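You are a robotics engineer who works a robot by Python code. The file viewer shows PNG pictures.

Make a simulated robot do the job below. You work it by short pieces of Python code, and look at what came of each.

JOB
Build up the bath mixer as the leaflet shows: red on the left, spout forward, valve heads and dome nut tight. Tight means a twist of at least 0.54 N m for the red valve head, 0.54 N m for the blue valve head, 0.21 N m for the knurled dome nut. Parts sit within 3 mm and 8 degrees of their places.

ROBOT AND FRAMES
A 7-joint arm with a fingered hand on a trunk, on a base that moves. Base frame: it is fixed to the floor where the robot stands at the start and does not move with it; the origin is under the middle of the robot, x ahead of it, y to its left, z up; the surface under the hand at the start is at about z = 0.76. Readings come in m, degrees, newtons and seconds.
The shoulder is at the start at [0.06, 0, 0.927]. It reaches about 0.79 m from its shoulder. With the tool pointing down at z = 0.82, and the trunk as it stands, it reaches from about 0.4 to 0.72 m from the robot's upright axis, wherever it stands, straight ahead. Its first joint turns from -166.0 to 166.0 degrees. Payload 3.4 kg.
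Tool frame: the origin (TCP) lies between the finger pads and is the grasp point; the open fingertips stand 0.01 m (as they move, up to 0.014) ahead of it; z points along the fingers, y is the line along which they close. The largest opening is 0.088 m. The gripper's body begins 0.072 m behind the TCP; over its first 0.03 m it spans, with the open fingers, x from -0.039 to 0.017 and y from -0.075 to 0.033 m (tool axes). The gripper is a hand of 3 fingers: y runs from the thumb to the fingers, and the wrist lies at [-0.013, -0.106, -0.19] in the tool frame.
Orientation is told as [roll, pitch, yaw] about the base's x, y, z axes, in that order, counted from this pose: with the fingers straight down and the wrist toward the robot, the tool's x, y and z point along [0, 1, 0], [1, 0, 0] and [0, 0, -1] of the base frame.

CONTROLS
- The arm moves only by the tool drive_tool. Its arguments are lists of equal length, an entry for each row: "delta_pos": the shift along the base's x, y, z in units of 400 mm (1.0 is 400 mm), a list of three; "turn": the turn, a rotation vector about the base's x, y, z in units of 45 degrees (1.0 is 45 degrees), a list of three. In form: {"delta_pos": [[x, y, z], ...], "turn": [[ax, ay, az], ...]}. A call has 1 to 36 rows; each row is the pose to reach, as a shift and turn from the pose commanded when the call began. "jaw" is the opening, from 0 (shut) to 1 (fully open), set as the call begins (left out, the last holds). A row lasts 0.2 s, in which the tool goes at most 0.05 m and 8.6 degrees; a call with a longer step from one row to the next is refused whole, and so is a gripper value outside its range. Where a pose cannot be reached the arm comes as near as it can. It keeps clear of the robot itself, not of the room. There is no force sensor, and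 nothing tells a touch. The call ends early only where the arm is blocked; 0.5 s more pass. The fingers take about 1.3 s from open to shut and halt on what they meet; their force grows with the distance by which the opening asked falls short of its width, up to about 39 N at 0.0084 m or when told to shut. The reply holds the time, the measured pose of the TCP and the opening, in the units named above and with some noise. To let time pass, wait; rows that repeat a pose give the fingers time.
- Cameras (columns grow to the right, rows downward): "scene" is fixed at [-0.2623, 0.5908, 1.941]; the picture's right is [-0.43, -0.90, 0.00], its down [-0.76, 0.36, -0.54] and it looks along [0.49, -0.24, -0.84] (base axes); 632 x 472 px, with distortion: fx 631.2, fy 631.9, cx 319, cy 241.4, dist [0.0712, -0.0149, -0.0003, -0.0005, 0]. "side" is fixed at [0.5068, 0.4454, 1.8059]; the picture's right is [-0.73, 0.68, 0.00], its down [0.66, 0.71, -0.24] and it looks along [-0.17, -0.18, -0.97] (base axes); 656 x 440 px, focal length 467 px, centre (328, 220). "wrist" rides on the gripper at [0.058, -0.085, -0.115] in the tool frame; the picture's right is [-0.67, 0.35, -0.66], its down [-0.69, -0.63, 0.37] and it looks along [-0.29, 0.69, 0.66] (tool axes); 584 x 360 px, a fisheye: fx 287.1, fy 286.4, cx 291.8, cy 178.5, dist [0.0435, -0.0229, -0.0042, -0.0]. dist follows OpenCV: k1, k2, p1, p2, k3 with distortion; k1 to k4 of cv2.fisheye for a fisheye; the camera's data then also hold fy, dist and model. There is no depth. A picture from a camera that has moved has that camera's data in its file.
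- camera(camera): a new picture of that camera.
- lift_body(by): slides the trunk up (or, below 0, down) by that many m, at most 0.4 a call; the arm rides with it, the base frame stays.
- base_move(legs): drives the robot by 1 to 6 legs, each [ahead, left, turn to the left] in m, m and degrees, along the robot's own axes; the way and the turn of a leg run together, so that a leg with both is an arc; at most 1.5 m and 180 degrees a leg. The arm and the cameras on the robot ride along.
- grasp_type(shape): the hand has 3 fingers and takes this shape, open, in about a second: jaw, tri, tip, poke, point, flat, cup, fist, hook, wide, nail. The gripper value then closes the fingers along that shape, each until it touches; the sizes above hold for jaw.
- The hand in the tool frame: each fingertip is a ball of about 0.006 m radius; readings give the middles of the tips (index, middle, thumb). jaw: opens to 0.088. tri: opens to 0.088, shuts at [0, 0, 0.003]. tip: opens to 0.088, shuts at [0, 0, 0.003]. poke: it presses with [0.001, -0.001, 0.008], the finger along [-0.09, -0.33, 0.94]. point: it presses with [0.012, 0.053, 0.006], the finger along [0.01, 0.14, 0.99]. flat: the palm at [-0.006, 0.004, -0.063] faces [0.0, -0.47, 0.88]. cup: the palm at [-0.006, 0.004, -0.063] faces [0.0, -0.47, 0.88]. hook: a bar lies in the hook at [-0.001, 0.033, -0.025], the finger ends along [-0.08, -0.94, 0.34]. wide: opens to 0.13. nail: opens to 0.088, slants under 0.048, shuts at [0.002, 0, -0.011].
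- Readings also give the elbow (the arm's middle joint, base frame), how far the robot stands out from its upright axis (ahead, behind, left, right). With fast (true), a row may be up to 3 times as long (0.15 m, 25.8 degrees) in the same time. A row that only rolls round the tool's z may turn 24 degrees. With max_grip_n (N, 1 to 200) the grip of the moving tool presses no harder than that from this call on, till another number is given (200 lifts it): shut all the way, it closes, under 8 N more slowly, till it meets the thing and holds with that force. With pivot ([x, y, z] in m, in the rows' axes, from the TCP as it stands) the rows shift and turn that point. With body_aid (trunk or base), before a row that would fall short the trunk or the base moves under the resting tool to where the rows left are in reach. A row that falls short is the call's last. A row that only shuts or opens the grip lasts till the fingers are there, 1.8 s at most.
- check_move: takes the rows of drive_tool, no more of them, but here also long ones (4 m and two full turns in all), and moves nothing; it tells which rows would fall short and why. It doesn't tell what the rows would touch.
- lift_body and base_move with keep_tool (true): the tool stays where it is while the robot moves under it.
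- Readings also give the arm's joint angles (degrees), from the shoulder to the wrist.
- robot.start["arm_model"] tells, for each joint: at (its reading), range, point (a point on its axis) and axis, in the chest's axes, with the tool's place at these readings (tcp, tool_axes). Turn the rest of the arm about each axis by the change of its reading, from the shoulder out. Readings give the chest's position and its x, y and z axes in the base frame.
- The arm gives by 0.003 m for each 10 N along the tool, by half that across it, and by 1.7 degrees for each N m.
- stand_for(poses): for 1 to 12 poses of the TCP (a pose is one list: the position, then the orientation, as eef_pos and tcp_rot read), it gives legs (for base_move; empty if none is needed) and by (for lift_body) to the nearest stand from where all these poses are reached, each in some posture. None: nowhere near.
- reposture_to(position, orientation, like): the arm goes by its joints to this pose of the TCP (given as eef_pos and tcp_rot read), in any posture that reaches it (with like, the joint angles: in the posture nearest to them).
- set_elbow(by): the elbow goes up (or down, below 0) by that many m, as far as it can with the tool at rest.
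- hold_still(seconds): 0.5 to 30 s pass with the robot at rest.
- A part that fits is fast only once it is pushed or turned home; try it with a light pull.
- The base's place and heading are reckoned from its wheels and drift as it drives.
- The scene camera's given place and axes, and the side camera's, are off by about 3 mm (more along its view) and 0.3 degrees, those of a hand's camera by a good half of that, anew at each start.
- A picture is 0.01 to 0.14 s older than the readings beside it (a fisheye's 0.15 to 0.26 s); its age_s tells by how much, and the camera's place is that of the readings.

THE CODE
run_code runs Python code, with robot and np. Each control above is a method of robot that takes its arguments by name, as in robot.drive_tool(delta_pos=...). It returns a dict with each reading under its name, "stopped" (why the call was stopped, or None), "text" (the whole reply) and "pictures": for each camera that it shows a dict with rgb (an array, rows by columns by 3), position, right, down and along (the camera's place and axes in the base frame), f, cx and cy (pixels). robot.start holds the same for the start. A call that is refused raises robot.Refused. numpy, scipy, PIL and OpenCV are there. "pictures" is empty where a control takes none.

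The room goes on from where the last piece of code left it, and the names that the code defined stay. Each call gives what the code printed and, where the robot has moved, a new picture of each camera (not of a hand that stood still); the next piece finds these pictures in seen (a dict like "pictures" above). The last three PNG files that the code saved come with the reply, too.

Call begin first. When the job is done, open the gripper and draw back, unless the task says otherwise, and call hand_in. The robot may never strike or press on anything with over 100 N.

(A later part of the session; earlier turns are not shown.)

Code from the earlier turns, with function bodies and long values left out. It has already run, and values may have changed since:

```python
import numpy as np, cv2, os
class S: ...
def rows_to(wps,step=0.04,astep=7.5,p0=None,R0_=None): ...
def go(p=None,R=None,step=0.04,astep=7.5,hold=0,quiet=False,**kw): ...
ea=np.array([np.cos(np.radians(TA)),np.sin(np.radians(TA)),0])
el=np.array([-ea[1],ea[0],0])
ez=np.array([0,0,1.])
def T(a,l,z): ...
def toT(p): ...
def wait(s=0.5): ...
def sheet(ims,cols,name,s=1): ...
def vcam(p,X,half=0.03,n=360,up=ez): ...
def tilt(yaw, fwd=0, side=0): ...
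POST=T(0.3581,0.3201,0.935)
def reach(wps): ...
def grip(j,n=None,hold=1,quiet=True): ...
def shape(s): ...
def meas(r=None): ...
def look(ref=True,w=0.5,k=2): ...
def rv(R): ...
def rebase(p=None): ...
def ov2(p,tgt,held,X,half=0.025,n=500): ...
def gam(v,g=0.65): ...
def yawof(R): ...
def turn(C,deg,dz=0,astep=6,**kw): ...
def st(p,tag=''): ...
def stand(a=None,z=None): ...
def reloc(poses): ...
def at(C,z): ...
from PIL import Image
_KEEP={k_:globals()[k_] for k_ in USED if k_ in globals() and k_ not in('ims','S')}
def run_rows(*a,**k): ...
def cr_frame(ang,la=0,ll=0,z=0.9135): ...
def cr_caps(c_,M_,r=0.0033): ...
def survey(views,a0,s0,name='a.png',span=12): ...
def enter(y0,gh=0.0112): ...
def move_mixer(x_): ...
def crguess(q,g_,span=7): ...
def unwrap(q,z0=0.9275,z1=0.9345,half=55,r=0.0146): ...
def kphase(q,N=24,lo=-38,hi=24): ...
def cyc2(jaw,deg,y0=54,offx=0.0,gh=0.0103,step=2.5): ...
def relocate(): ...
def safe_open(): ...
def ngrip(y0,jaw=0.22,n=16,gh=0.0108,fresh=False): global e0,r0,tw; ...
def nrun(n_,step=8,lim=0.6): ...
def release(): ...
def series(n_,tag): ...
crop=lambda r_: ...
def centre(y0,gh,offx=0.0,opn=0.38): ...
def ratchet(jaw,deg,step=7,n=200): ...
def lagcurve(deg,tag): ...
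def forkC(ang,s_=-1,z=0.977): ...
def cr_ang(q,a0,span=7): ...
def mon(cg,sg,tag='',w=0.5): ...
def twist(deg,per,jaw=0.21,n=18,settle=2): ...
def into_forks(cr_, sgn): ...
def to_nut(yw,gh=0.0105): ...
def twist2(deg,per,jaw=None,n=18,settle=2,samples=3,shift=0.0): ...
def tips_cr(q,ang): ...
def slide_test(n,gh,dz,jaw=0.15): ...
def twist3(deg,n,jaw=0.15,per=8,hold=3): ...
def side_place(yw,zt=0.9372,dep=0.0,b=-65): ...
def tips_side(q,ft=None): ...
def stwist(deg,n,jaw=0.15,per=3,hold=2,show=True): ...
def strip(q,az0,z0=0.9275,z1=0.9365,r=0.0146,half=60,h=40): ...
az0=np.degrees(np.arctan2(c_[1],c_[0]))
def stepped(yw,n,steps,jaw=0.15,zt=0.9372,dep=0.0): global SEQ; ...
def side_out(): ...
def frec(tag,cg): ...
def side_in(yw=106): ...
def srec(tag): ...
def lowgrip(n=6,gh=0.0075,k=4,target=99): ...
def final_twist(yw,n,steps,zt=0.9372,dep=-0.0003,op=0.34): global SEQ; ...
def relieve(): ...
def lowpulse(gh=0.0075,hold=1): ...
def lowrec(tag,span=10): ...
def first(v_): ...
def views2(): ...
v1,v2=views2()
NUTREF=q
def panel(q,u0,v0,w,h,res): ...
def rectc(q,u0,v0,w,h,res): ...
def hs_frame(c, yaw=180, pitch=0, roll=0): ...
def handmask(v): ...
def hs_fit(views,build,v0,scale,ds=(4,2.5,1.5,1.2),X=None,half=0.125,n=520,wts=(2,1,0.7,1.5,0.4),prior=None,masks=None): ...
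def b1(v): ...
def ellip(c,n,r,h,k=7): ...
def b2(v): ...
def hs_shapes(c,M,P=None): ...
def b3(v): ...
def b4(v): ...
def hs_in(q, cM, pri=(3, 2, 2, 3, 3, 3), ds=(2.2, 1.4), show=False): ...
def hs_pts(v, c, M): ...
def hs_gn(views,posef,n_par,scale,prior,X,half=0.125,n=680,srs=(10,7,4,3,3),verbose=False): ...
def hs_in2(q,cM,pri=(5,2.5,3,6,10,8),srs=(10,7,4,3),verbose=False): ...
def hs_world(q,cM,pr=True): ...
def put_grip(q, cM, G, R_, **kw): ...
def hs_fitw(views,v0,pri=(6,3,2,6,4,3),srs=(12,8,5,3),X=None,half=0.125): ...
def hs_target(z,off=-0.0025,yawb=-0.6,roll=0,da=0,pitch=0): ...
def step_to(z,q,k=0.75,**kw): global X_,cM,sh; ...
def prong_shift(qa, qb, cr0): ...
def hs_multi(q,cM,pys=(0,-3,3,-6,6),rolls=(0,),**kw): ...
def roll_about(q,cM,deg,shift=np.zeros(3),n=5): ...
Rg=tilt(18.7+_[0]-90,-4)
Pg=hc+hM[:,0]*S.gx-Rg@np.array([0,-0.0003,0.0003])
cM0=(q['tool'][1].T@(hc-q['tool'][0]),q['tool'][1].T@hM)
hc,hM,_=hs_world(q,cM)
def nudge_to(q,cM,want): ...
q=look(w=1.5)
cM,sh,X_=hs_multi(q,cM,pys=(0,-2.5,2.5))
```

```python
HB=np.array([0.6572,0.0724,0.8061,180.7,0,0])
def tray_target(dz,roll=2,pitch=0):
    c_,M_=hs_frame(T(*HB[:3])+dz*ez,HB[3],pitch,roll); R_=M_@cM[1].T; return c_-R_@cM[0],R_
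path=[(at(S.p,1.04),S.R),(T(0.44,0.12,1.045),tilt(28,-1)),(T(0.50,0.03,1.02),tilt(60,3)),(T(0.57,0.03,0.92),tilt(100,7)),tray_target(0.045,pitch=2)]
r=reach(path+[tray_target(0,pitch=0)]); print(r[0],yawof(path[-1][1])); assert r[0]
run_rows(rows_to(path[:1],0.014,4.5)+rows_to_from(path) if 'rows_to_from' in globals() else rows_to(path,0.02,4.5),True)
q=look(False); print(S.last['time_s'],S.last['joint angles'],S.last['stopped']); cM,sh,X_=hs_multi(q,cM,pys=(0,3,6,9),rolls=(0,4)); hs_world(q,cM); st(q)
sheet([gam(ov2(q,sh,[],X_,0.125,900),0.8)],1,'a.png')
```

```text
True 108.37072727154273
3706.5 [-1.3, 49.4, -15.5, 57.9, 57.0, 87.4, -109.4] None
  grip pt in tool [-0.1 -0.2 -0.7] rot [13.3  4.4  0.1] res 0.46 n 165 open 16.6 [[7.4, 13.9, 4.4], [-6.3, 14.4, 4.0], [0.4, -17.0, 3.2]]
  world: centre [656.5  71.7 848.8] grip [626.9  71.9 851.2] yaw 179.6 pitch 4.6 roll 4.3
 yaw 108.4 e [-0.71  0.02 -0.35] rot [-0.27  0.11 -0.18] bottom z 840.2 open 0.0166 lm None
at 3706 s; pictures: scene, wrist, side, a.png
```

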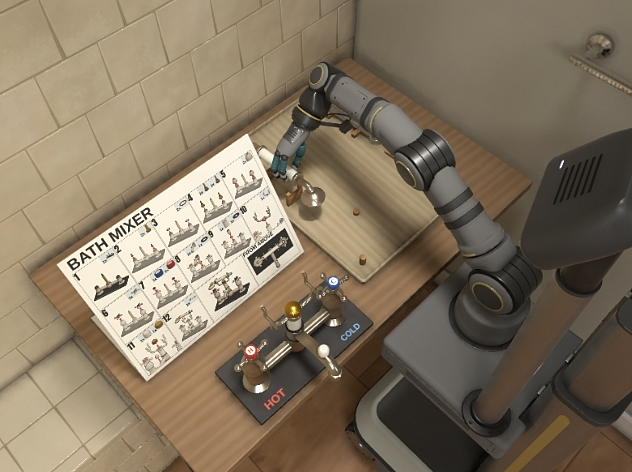

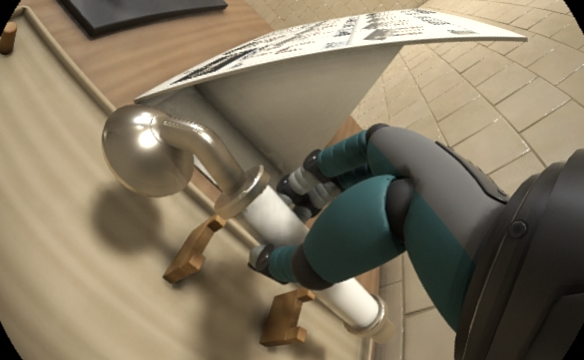

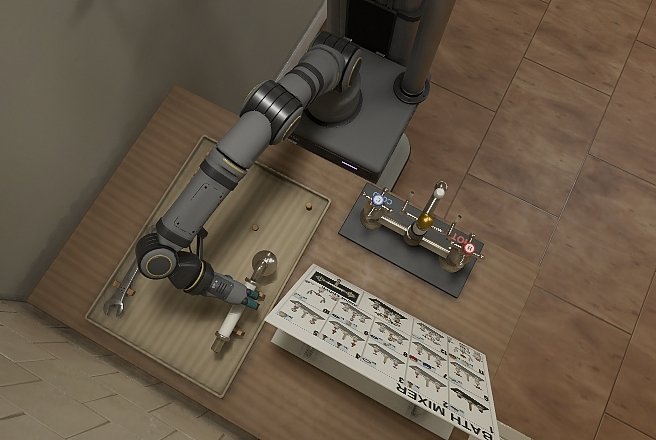

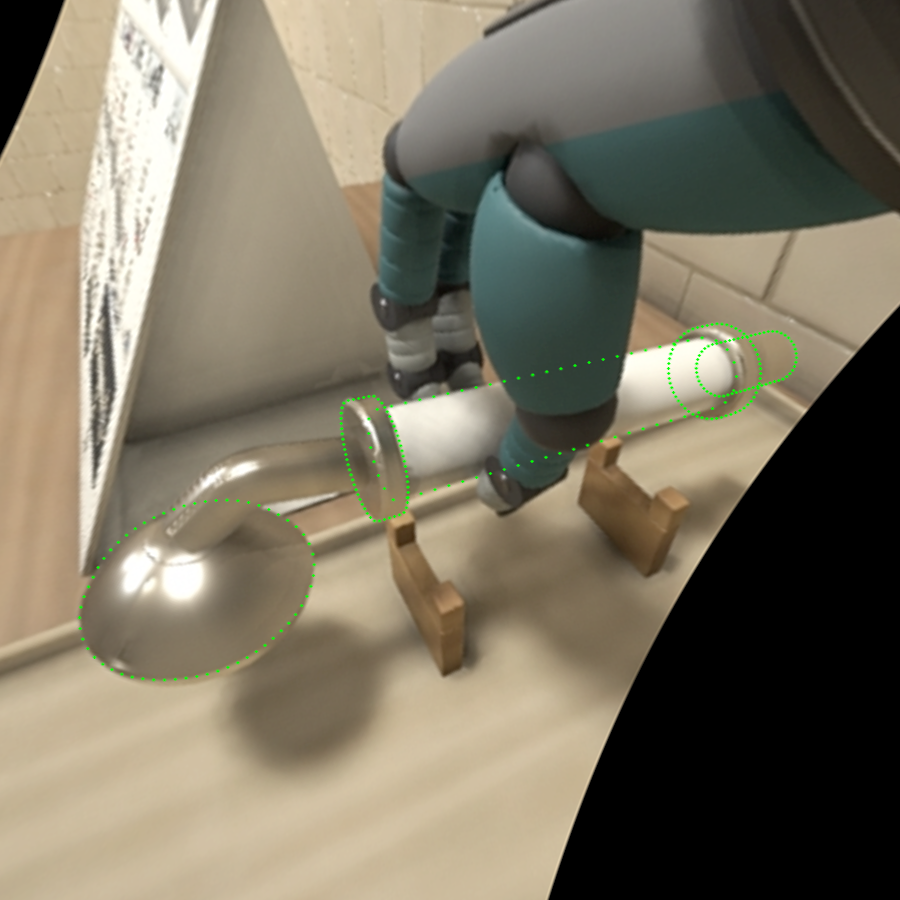

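```python
def tray_step(dz,q,k=0.8,**kw):
    global cM,sh,X_
    p_,R_=tray_target(dz,**kw); e_=q['tool'][0]-S.p
    go(p_-e_*k,R_,step=0.008,astep=2.5,quiet=True); q=look(False); st(q); cM,sh,X_=hs_multi(q,cM,pys=(0,2,-2)); hs_world(q,cM); return q
q=tray_step(0.016,q,roll=1,pitch=0.5); q=tray_step(0.005,q,roll=1,pitch=0.3); q=tray_step(0.0007,q,roll=0,pitch=0.2)
sheet([gam(ov2(q,sh,[],X_,0.125,900),0.8)],1,'a.png')
```

```text
yaw 109.9 e [0.77 0.01 0.53] rot [-0.35  0.3  -0.43] bottom z 812.3 open 0.0166 lm None
  grip pt in tool [-0.3 -0.1 -0.5] rot [13.6  4.9 -0.2] res 0.48 n 163 open 16.6 [[7.4, 13.9, 4.4], [-6.3, 14.4, 4.0], [0.4, -17.0, 3.2]]
  world: centre [658.7  72.1 822.3] grip [629.   71.8 823. ] yaw -179.4 pitch 1.4 roll 1.5
 yaw 109.7 e [1.53 0.21 0.64] rot [-0.35  0.03 -0.14] bottom z 800.8 open 0.0166 lm None
  grip pt in tool [-0.2 -0.8 -0.9] rot [11.8  4.9 -0.7] res 0.80 n 178 open 16.6 [[7.4, 13.9, 4.4], [-6.3, 14.4, 4.0], [0.4, -17.0, 3.2]]
  world: centre [658.1  71.7 811.5] grip [628.4  71.1 811.7] yaw -178.9 pitch 0.4 roll -0.5
 yaw 109.1 e [ 0.18 -0.12  0.33] rot [-0.39  0.12 -0.06] bottom z 795.8 open 0.0166 lm None
  grip pt in tool [-0.3 -1.2 -0.9] rot [10.6  5.  -0.9] res 0.91 n 171 open 16.6 [[7.4, 13.9, 4.4], [-6.3, 14.4, 4.0], [0.4, -17.0, 3.2]]
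  world: centre [656.1  72.2 806.5] grip [626.4  71.7 806.7] yaw -179.2 pitch 0.4 roll -0.9
at 3711 s; pictures: scene, wrist, side, a.png
```

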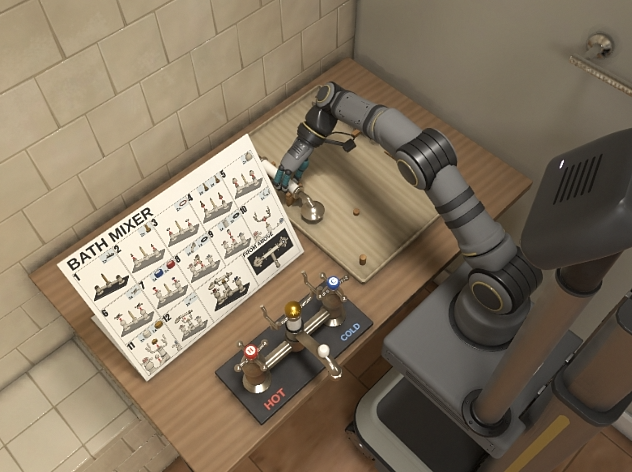

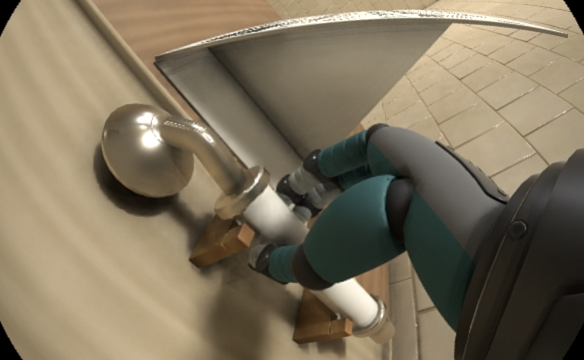

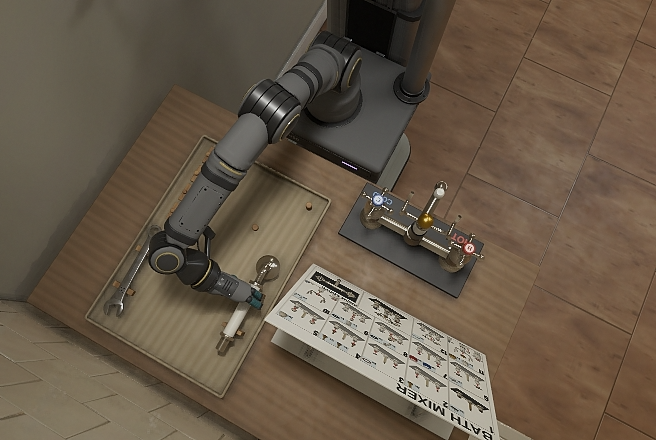

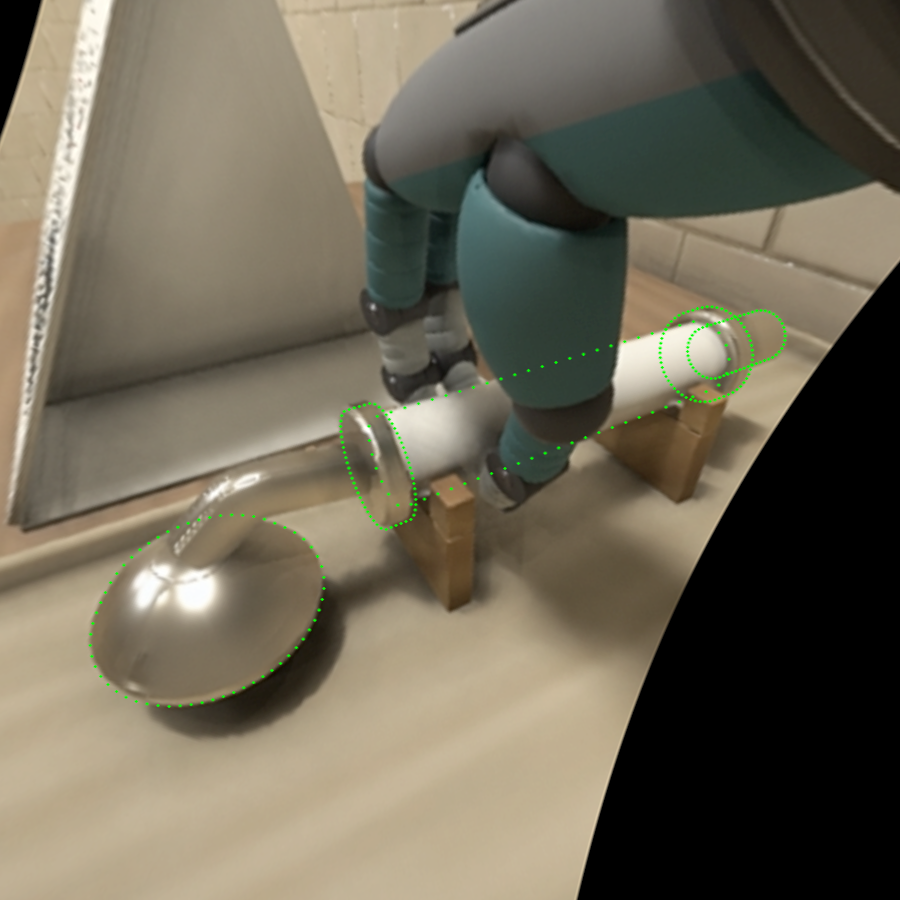

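```python
grip(0.42,hold=4); q=look(False,w=1.0); cM,sh,X_=hs_multi(q,cM,pys=(0,),rolls=(0,-5,5)); c_,M_,ypr=hs_world(q,cM); HB2=np.r_[toT(c_),ypr[0]%360,ypr[1:]]
go(S.p-0.02*S.R[:,2],S.R,step=0.008,quiet=True); go(S.p+0.04*ez,S.R,step=0.02,quiet=True)
path=[(T(0.57,0.03,0.93),tilt(100,4)),(T(0.50,0.03,1.03),tilt(65)),(T(0.43,0.15,1.04),tilt(45)),(at(POST,1.03),tilt(45))]
assert reach(path)[0]
run_rows(rows_to(path,0.035,7),True); rebase(look())
grip(0.42,n=15)
w1,w2=views2()
for a_,b_ in ((v1,w1),(v2,w2)):
    o_,i_=prong_shift(a_,b_,(-0.3,0.6,0.8)); print(o_)
cr,sa,kc=survey([w1,w2],0.5,-2.2,span=4)
q=enter(42,0.0125); print(kphase(q)); q=look(); print(kphase(q),'ref',kphase(NUTREF)); NUT2=q
go(at(POST,1.018),S.R,step=0.02,quiet=True)
sheet([gam(vcam(q_,at(POST,0.935),0.02,500),0.8) for q_ in (NUTREF,NUT2)],2,'b.png')
```

```text
grip pt in tool [-0.3  0.5 -0.4] rot [24.3  4.6 -1.2] res 0.90 n 163 open 37.2 [[8.2, 24.2, 3.4], [-6.5, 24.5, 3.8], [0.1, -25.8, 2.0]]
  world: centre [656.3  74.2 806.1] grip [626.6  73.9 806.2] yaw -179.4 pitch 0.1 roll 12.8
[(0.46, [0.12, 0.38], 0.98), (-0.12, [0.25, 0.12], 0.93), (0.07, [0.25, -0.12], 0.99), (-6.07, [3.75, 3.5], 0.63)]
[(0.39, [0.12, 0.38], 0.98), (0.06, [0.12, 0.38], 0.85), (0.39, [0.25, -0.25], 0.93), (-0.45, [0.38, 0.12], 0.73)]
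cradle ang -0.3 lean a 0.4 l 0.5 score 0.48
spout ang -2.2 r 80.3 knob z 882.3 score 0.81
open: nut z 927.10 x 0.1 s 0.51
(np.float64(6.738170602538369), np.float64(0.019809514236492336), 25)
(np.float64(6.98420395810811), np.float64(0.022828541849765103), 25) ref (np.float64(4.827945559151742), np.float64(0.019096613053945548), 25)
at 3731 s; pictures: scene, wrist, side, a.png, b.png
```

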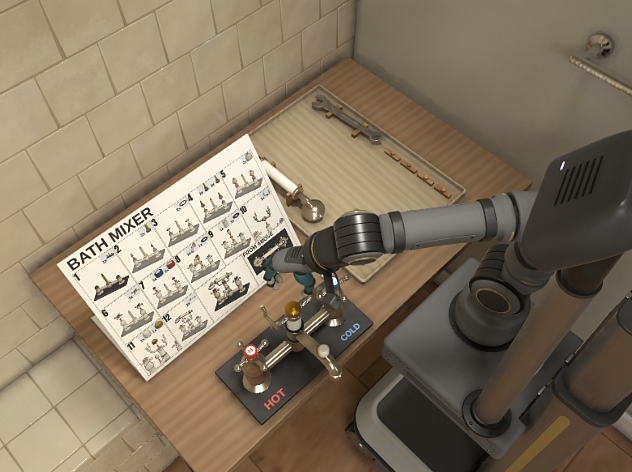

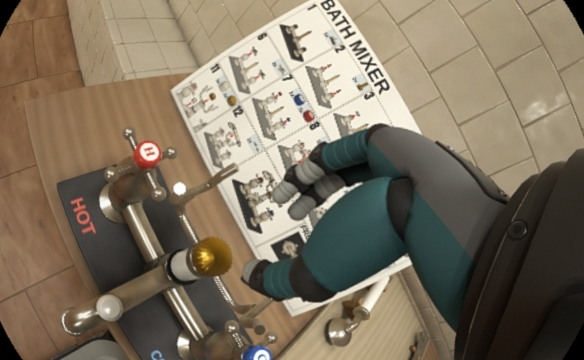

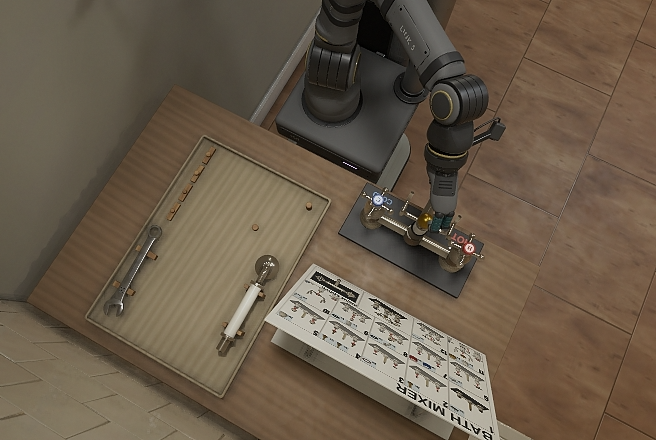

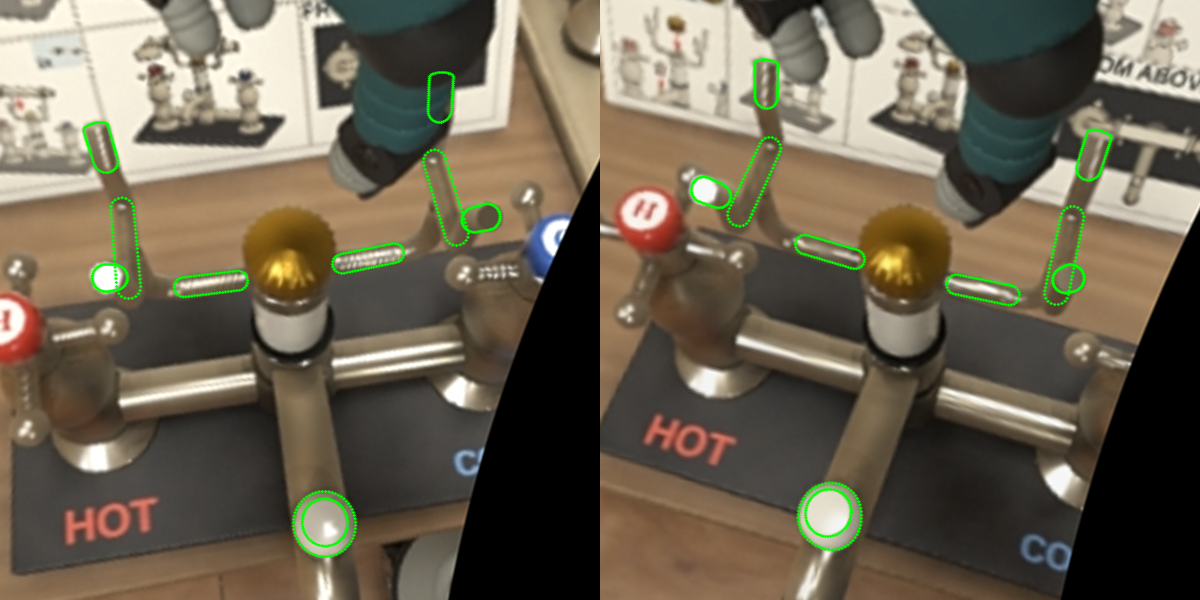

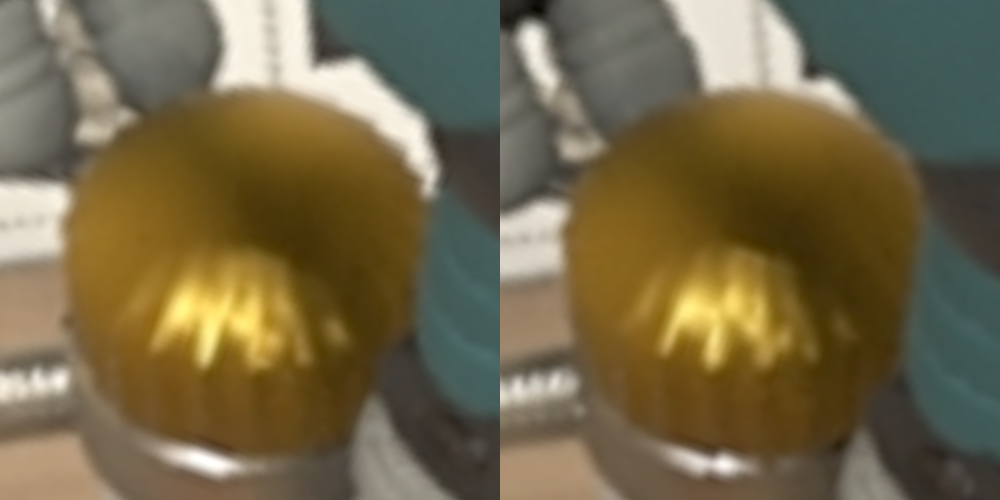

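```python
go(at(POST,1.05)+0.05*ea,tilt(45),quiet=True)
stand(a=-0.012)
reloc([(at(POST,1.04),tilt(45)),(at(POST,1.04),tilt(20)),(at(POST,1.04)+0.03*ea-0.05*el,tilt(30))])
rebase(look()); print(S.last['joint angles'])
go(at(POST,1.04),tilt(90),quiet=True); rebase(look())
S.cra=-0.3
side_in(106)
q=side_place(103)
SEQ=[]; srec('free'); srec('free')
```

```text
base None
chest [-0.0115 -0.0003  0.9312]
104 0.033 [-0.4  0.1 -0.6] [ 0.04 -0.1  -0.07]
143 0.035 [-0.7  0.6 -1.3] [ 0.07 -0.09  0.03]
145 0.036 [0.1 0.2 0.1] [ 0.09 -0.11  0.04]
G [ 0.      0.     -0.1851] g [-0.0001 -0.0003  0.    ] chest T [-0.0115  0.0001  0.9306]
[-8.0, -5.2, 36.4, 93.6, -19.1, 60.1, 38.9]
[-26.4, -17.5, 35.2, 137.9, -114.9, 19.7, 60.1]
free t 3756.7 lag -0.04 fwd -0.3 side -0.1 up -0.2 open 34.2 [[0.3, 23.5, 936.5], [-0.5, -24.4, 936.9]] phase 4.4 cr 6.4
free t 3757.2 lag -0.05 fwd -0.4 side -0.1 up -0.2 open 34.2 [[0.3, 23.5, 936.5], [-0.5, -24.4, 936.9]] phase 4.2 cr 6.2
at 3757 s; pictures: scene, wrist, side
```

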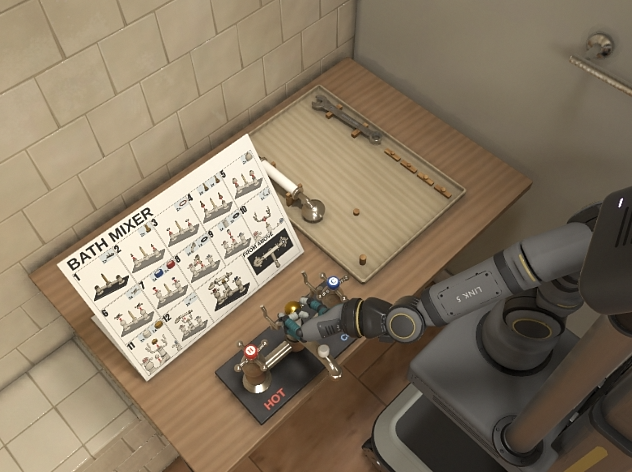

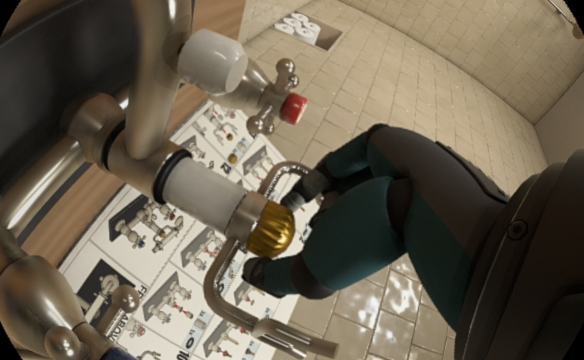

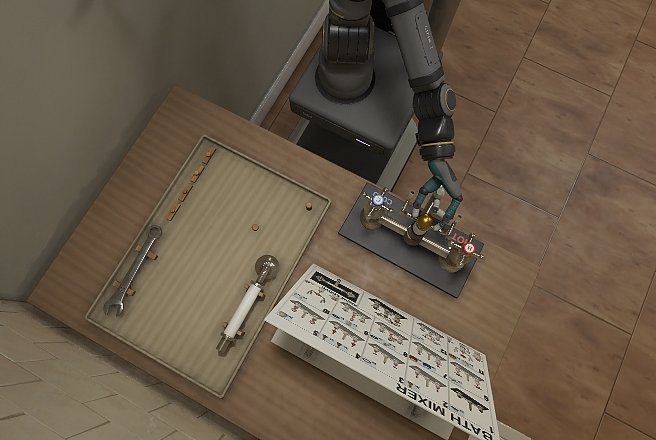

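```python
q=SEQ[-1]
sheet([gam(ov2(q,cr_caps(*cr_frame(a_,0.4,0.5)),[],at(POST,0.95),0.07,700),0.8) for a_ in (-0.3,6.3)],2,'a.png')
```

```text
at 3757 s; pictures: a.png
```

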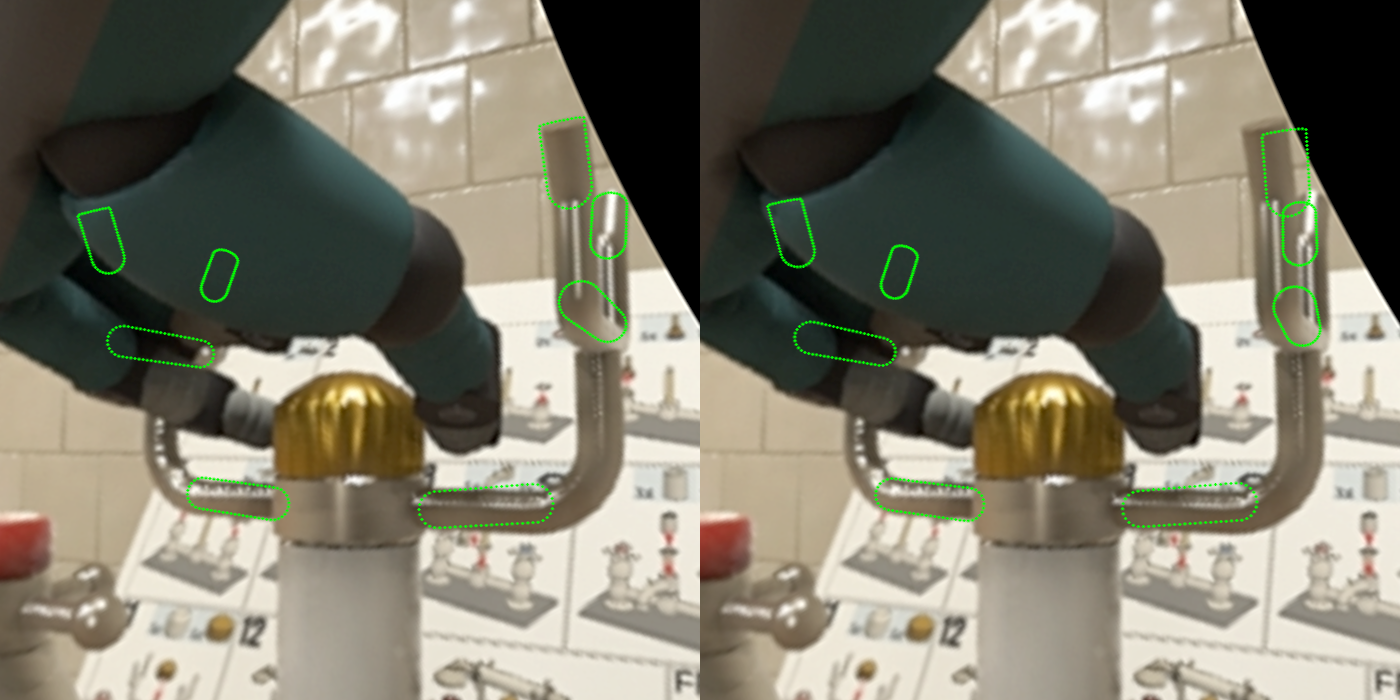

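```python
def srec(tag):
    r0=rv(meas()[1]@S.R.T)[2]
    q=look(); e_=(q['tool'][0]-S.p)*1000; fw=np.array([S.R[0,2],S.R[1,2],0]); fw/=np.linalg.norm(fw)
    SEQ.append(q); print(tag,'t %.1f'%S.last['time_s'],'lag %.2f (first read %.2f)'%(rv(q['tool'][1]@S.R.T)[2],r0),'fwd %.1f side %.1f up %.1f'%(e_@fw,e_@np.cross(ez,fw),e_[2]),'open %.1f'%(S.last['opening']*1000),tips_side(q),'phase %.1f'%kphase(q)[0],'cr %.1f'%cr_ang(q,S.cra,3)[0])
if 'srec' in _KEEP: _KEEP['srec']=srec
final_twist(103,21,[2.5,2.5,-2.5,-2.5,-2.5,-2.5],op=0.34)
```

```text
free t 3759.4 lag -0.08 (first read -0.09) fwd -0.3 side 0.6 up 0.8 open 34.2 [[0.1, 24.0, 936.9], [-0.6, -23.9, 937.3]] phase 3.4 cr 2.0
0 t 3761.1 lag -0.17 (first read -0.19) fwd 0.9 side 0.4 up 0.4 open 22.1 [[0.8, 17.7, 937.8], [0.3, -19.1, 937.3]] phase 3.7 cr 0.5
2.5 t 3762.4 lag -0.24 (first read -0.18) fwd 1.0 side 0.0 up -0.1 open 22.1 [[0.8, 17.3, 937.3], [0.4, -19.5, 936.9]] phase 4.4 cr 1.5
5.0 t 3763.5 lag -0.57 (first read -0.58) fwd 1.0 side -0.3 up 0.5 open 22.2 [[0.9, 17.0, 937.8], [0.4, -18.0, 938.4]] phase 4.5 cr 1.7
2.5 t 3764.7 lag -0.20 (first read -0.29) fwd 1.3 side -0.4 up 0.6 open 22.2 [[1.2, 16.9, 937.9], [0.7, -18.1, 938.5]] phase 4.6 cr 2.0
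0.0 t 3766.0 lag -0.06 (first read 0.02) fwd 1.3 side 0.3 up 0.7 open 22.4 [[1.3, 17.6, 938.1], [0.3, -18.7, 938.1]] phase 4.7 cr 1.5
-2.5 t 3767.0 lag 0.08 (first read 0.01) fwd 1.1 side 0.5 up 0.0 open 22.6 [[1.3, 17.0, 937.0], [0.9, -18.0, 937.6]] phase 4.5 cr 1.0
-5.0 t 3768.4 lag 0.63 (first read 0.21) fwd -5.6 side 1.6 up -1.3 open 18.9 [[-7.8, 13.9, 933.6], [-6.8, -14.8, 936.2]] phase 4.5 cr -0.8
slipping
open t 3770.7 lag -0.20 (first read -0.29) fwd 0.1 side 0.0 up 0.6 open 29.3 [[-0.7, 17.9, 937.1], [-0.9, -19.4, 937.0]] phase -6.9 cr 0.7
twists N m [0.07, 0.02, -0.02, -0.22, 0.0, 0.08, 0.17, 0.49, 0.0]
at 3771 s; pictures: scene, wrist, side, a.png
```

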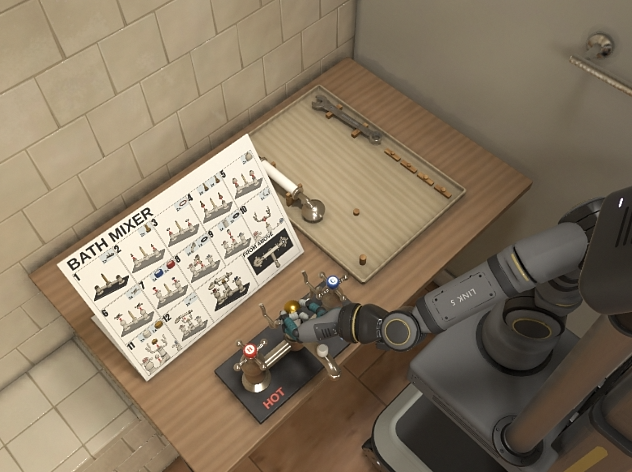

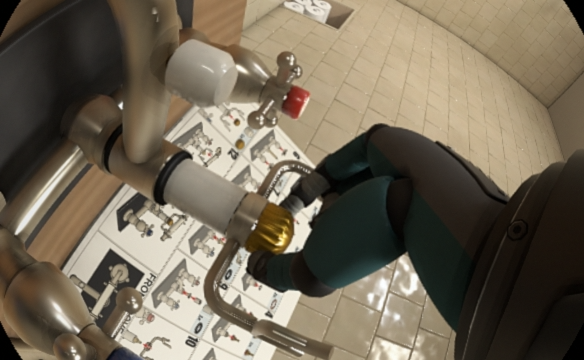

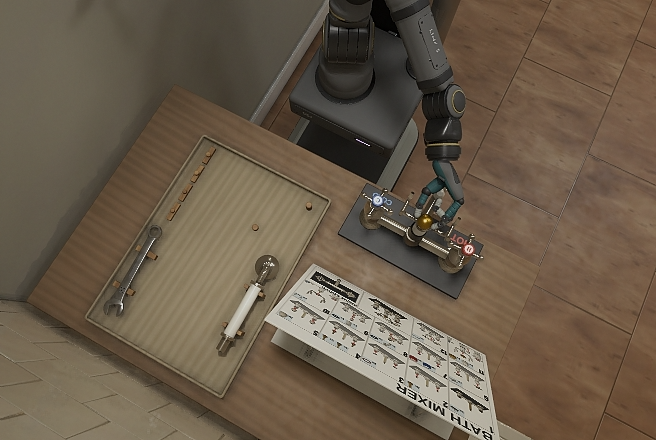

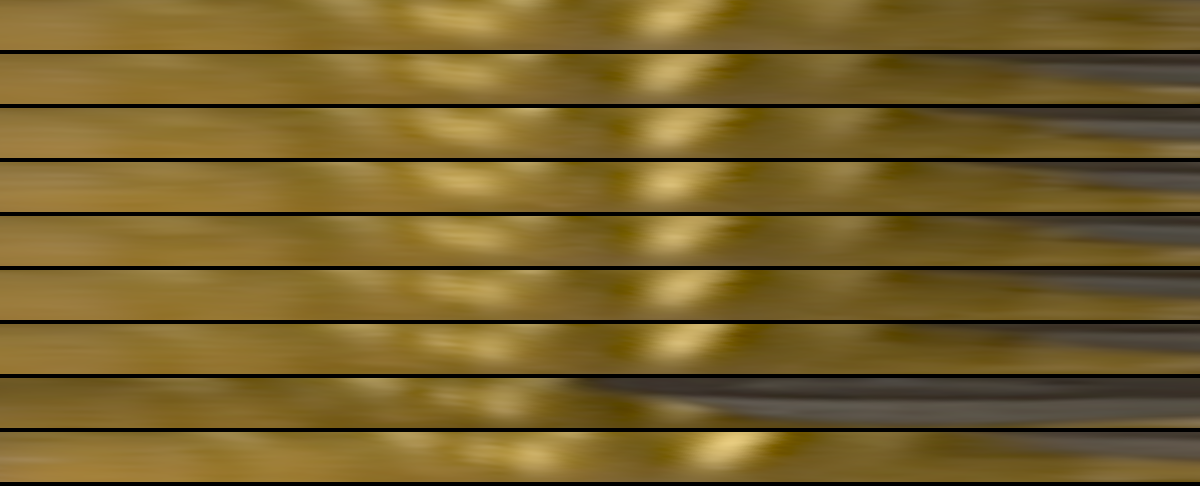

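```python
turn(at(POST,0),5,astep=2.5); grip(0.40,n=200,hold=2)
side_out()
shape('tri'); grip(0.42,n=15); rebase(look())
qs=relocate()
cr,sa,kc=survey(qs[:2],0,-2.2,span=4)
q=enter(42,0.0125); print(kphase(q)); q=look(); print(kphase(q),'ref',kphase(NUTREF)); NUT3=q
go(at(POST,1.018),S.R,step=0.02,quiet=True)
sheet([gam(vcam(q_,at(POST,0.935),0.02,500),0.8) for q_ in (NUTREF,NUT2,NUT3)],3,'b.png')
```

```text
[-53.6, 4.2, -18.3, 84.0, 28.9, 66.8, -51.1]
view 89 plate marks 17
view 40 plate marks 17
view 127 plate marks 18
shift a,l mm [2.12 0.04] rot -0.23 med res 0.22
post [0.3433 0.3215 0.935 ] from start [-14.8   1.4   0. ] MA -1.52
cradle ang -2.2 lean a 0.5 l 0.7 score 0.47
spout ang -2.8 r 80.4 knob z 883.6 score 0.81
open: nut z 927.17 x 0.2 s 0.51
(np.float64(7.424192073084918), np.float64(0.021552691960239335), 25)
(np.float64(-7.485429265674289), np.float64(0.02062683224727301), 25) ref (np.float64(6.055981700971521), np.float64(0.025457702693673343), 25)
at 3795 s; pictures: scene, wrist, side, a.png, b.png
```

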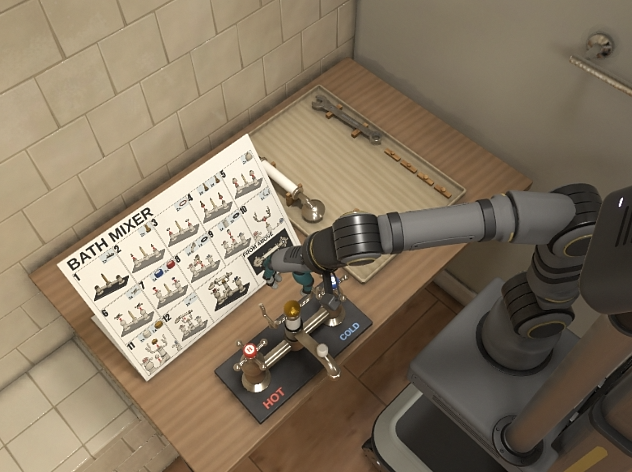

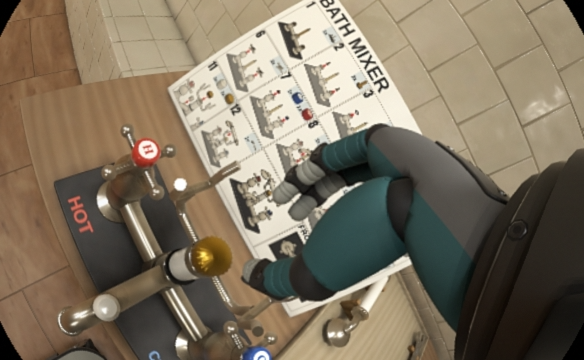

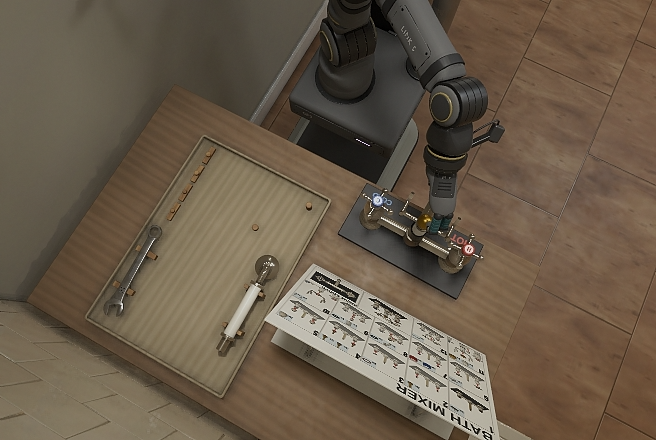

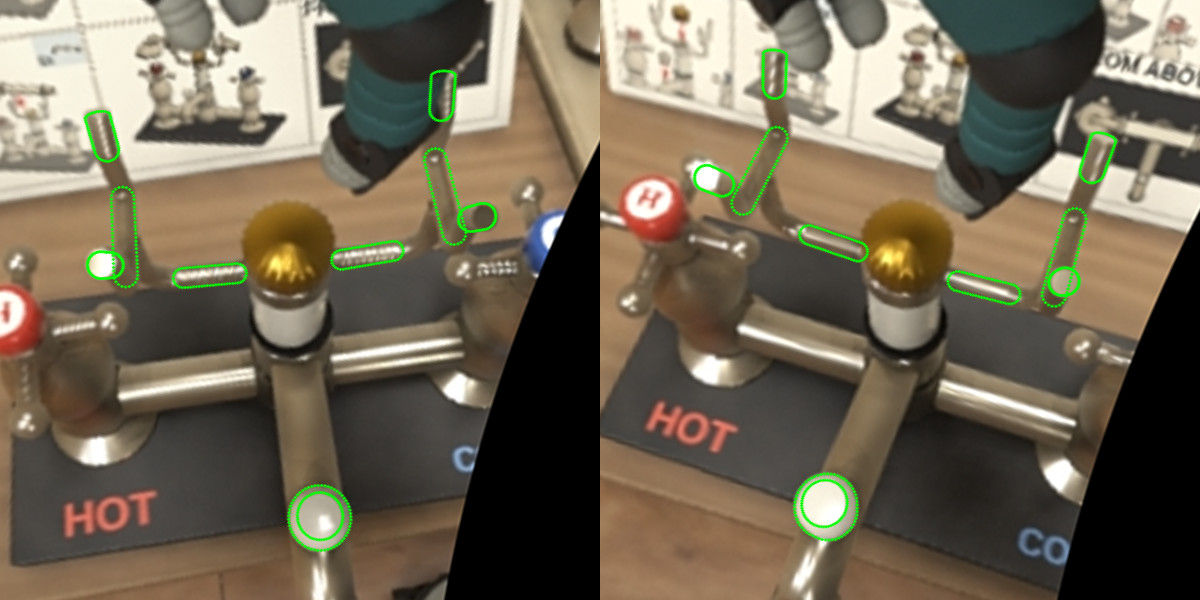

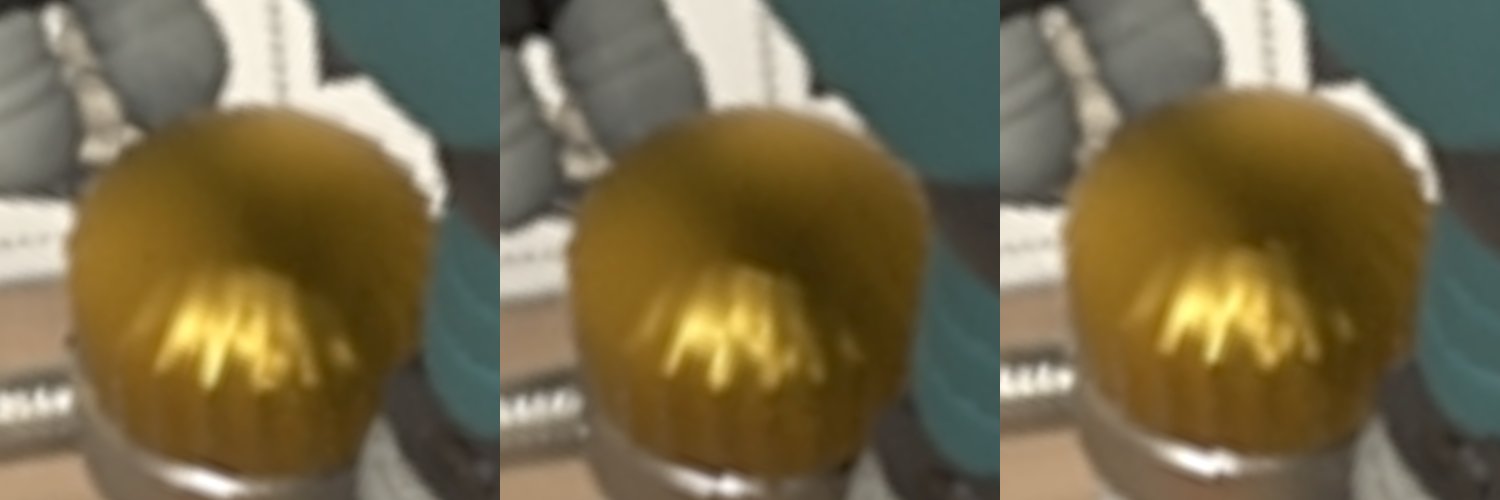

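```python
S.cra=cr[0]
go(at(POST,1.04),tilt(90),quiet=True); rebase(look())
side_in(106)
q=side_place(108,dep=0.0003); SEQ=[]; srec('free')
final_twist(108,21,[-2.5]*4,dep=0.0003,op=0.34)
```

```text
[-22.8, -17.9, 38.1, 137.8, -116.2, 18.7, 61.7]
free t 3812.2 lag 0.08 (first read -0.09) fwd 0.1 side 1.7 up -0.1 open 34.8 [[0.4, 23.9, 938.4], [1.6, -24.9, 938.2]] phase 4.5 cr -1.2
free t 3816.1 lag 0.05 (first read -0.09) fwd 0.7 side 1.9 up -0.5 open 34.8 [[0.7, 23.8, 937.7], [1.9, -25.0, 937.5]] phase 4.0 cr -0.9
0 t 3817.8 lag 0.10 (first read 0.01) fwd 2.1 side 1.2 up 0.1 open 23.4 [[1.5, 17.5, 935.8], [2.6, -17.4, 937.8]] phase 4.6 cr -1.2
-2.5 t 3819.1 lag -0.02 (first read 0.01) fwd 1.5 side 1.4 up 0.2 open 23.7 [[-0.0, 16.8, 934.4], [0.1, -19.1, 936.3]] phase 4.6 cr -1.2
-5.0 t 3820.5 lag 0.24 (first read 0.31) fwd 2.5 side 1.7 up 0.8 open 23.6 [[1.5, 17.7, 936.0], [1.1, -18.9, 936.8]] phase 4.8 cr -1.2
-7.5 t 3821.7 lag 0.10 (first read 0.11) fwd 2.6 side 1.9 up 0.8 open 23.4 [[1.3, 16.0, 934.9], [1.2, -18.7, 936.9]] phase 4.5 cr -1.7
-10.0 t 3822.9 lag 0.32 (first read 0.32) fwd 2.4 side 1.9 up 0.1 open 22.8 [[1.4, 17.3, 935.7], [2.3, -18.3, 936.8]] phase 4.1 cr -1.7
open t 3824.7 lag 0.13 (first read 0.02) fwd 0.2 side 2.4 up -0.1 open 30.1 [[0.5, 19.0, 936.9], [-1.2, -21.3, 935.8]] phase 4.3 cr -2.2
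twists N m [-0.05, -0.02, -0.09, 0.06, -0.02, 0.11, 0.0]
at 3825 s; pictures: scene, wrist, side, a.png
```

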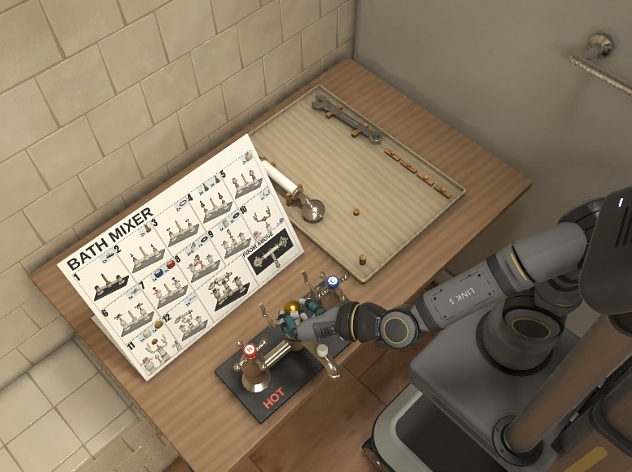

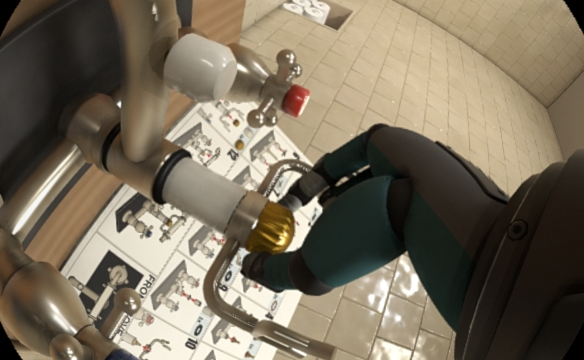

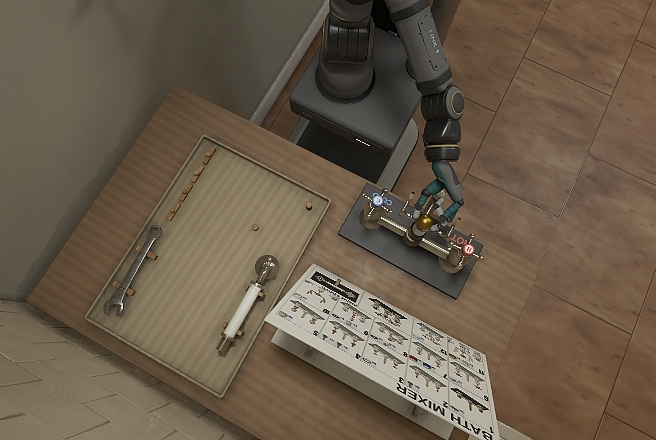

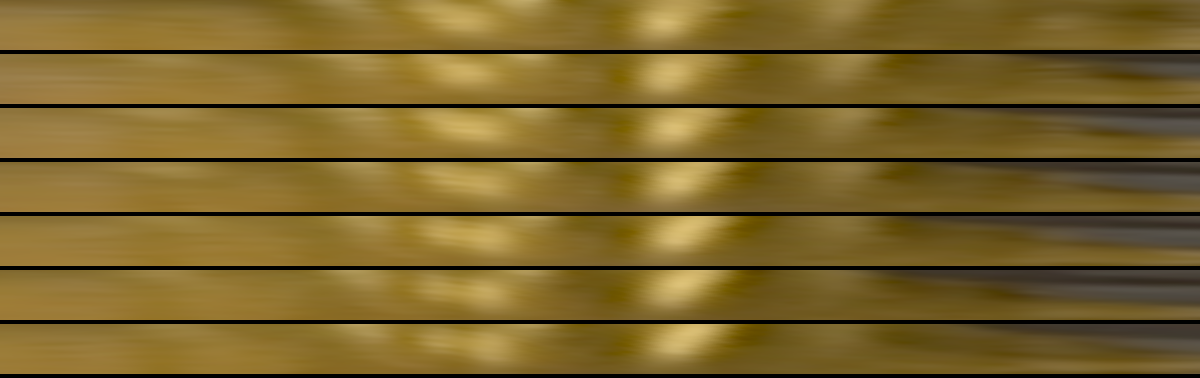

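```python
turn(at(POST,0),10,astep=2.5); grip(0.40,n=200,hold=2); rebase(look())
q=side_place(108,dep=-0.0002); SEQ=[]; srec('free')
grip(0.15,n=21,hold=3); srec('closed'); wait(1.0); srec('held')
print(np.array(S.last['fingertips'])*1000)
print(S.last['text'][:1500])
```

```text
free t 3829.0 lag 0.15 (first read 0.21) fwd 0.4 side 0.2 up -0.0 open 33.2 [[1.0, 24.3, 936.6], [0.1, -24.5, 937.6]] phase 3.5 cr -1.4
closed t 3830.8 lag 0.18 (first read 0.21) fwd 1.2 side -0.3 up 0.1 open 20.5 [[1.2, 17.7, 936.0], [-0.4, -20.1, 938.2]] phase 4.1 cr -1.4
held t 3832.3 lag 0.18 (first read 0.21) fwd 1.1 side -0.3 up 0.1 open 20.5 [[1.2, 17.7, 936.0], [-0.4, -20.1, 938.2]] phase 4.1 cr -1.4
[[  1.1  17.7   3.8]
 [ -7.5  -1.9 -48.5]
 [ -0.3 -20.1   1.4]]
time_s: 3832.3
eef_pos: [0.2209, 0.4155, 0.9397]
tcp_rot: [-64.7, 0.0, 108.4]
opening: 0.0205
shape: tip
fingertips: [[0.0011, 0.0177, 0.0038], [-0.0075, -0.0019, -0.0485], [-0.0003, -0.0201, 0.0014]]
joint angles: [-26.6, -13.4, 30.7, 138.2, -135.1, 19.6, 75.3]
elbow: [0.0109, 0.0079, 1.1879]
trunk travel left (down, up): [-0.403, 0.187]
robot x, y, heading: [-0.0124, -0.0042, 18.9]
stands out: [0.367, 0.278, 0.36, 0.281]
chest position: [-0.0122, -0.0037, 0.929]
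chest axes: [[0.9465, 0.3228, 0.0005], [-0.3228, 0.9465, -0.0007], [-0.0007, 0.0005, 1.0]]
at 3832 s; pictures: scene, wrist, side
```

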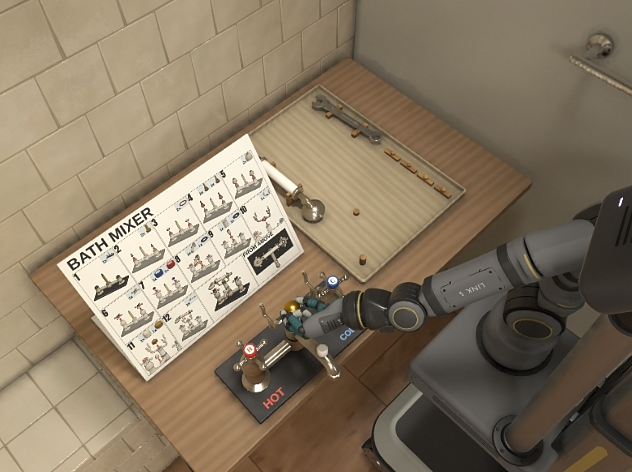

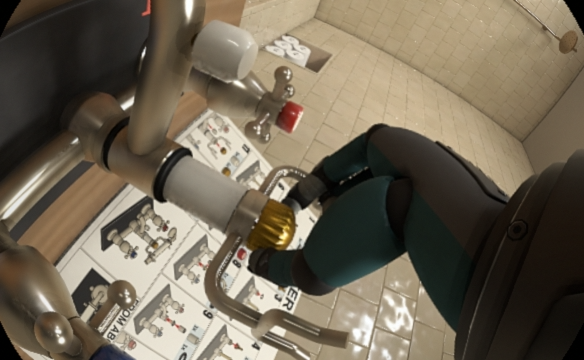

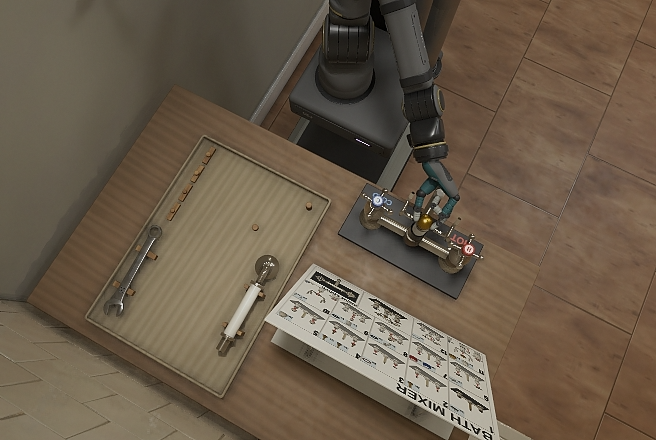

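```python
tot=0
for d_ in [-2.5]*5:
    turn(at(POST,0),d_,astep=2.5); tot+=d_; srec(tot)
    ft=np.array(S.last['fingertips']); t_=np.array(tips_side(SEQ[-1]))
    if ft[0,1]-ft[2,1]<0.031 or np.abs(t_[:,0]).max()>3.8: print('slipping'); break
turn(at(POST,0),1.5,astep=2.5); 
grip(0.34,hold=2); srec('open')
print('twists N m',[float(round(rv(x_['tool'][1]@x_['cmd'][1].T)[2]/1.7-rv(SEQ[-1]['tool'][1]@SEQ[-1]['cmd'][1].T)[2]/1.7,2)) for x_ in SEQ])
im=np.vstack([np.vstack([strip(x_,az0,h=50),np.zeros((4,1200,3))[:,:strip(x_,az0).shape[1]]]) for x_ in SEQ])
Image.fromarray((255*(np.clip(im,0,255)/255)**0.6).astype(np.uint8)).save('a.png')
```

```text
-2.5 t 3833.6 lag 0.29 (first read 0.22) fwd 0.9 side 0.1 up 0.3 open 20.2 [[1.5, 16.8, 936.2], [1.2, -18.6, 937.7]] phase 4.2 cr -1.7
-5.0 t 3835.0 lag 0.27 (first read 0.22) fwd 0.7 side 0.5 up 0.2 open 20.1 [[0.5, 17.1, 937.4], [1.1, -18.3, 937.7]] phase 4.1 cr -1.4
-7.5 t 3836.1 lag 0.08 (first read 0.11) fwd 1.7 side 0.6 up 0.7 open 20.1 [[1.5, 17.2, 937.9], [2.1, -18.2, 938.2]] phase 3.7 cr -2.2
-10.0 t 3837.3 lag 0.35 (first read 0.31) fwd 1.9 side 0.4 up 0.3 open 20.2 [[1.7, 17.0, 937.5], [2.2, -18.4, 937.8]] phase 4.3 cr -1.9
-12.5 t 3838.4 lag 0.27 (first read 0.32) fwd 1.7 side 0.7 up 0.0 open 20.2 [[1.6, 17.3, 937.2], [2.1, -18.1, 937.5]] phase 3.0 cr -2.9
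open t 3840.9 lag -0.20 (first read -0.19) fwd -0.3 side -0.1 up -0.3 open 28.6 [[0.9, 21.7, 936.3], [-1.4, -21.7, 936.3]] phase 3.0 cr -2.9
twists N m [0.21, 0.23, 0.22, 0.29, 0.28, 0.16, 0.32, 0.28, 0.0]
at 3841 s; pictures: scene, wrist, side, a.png
```

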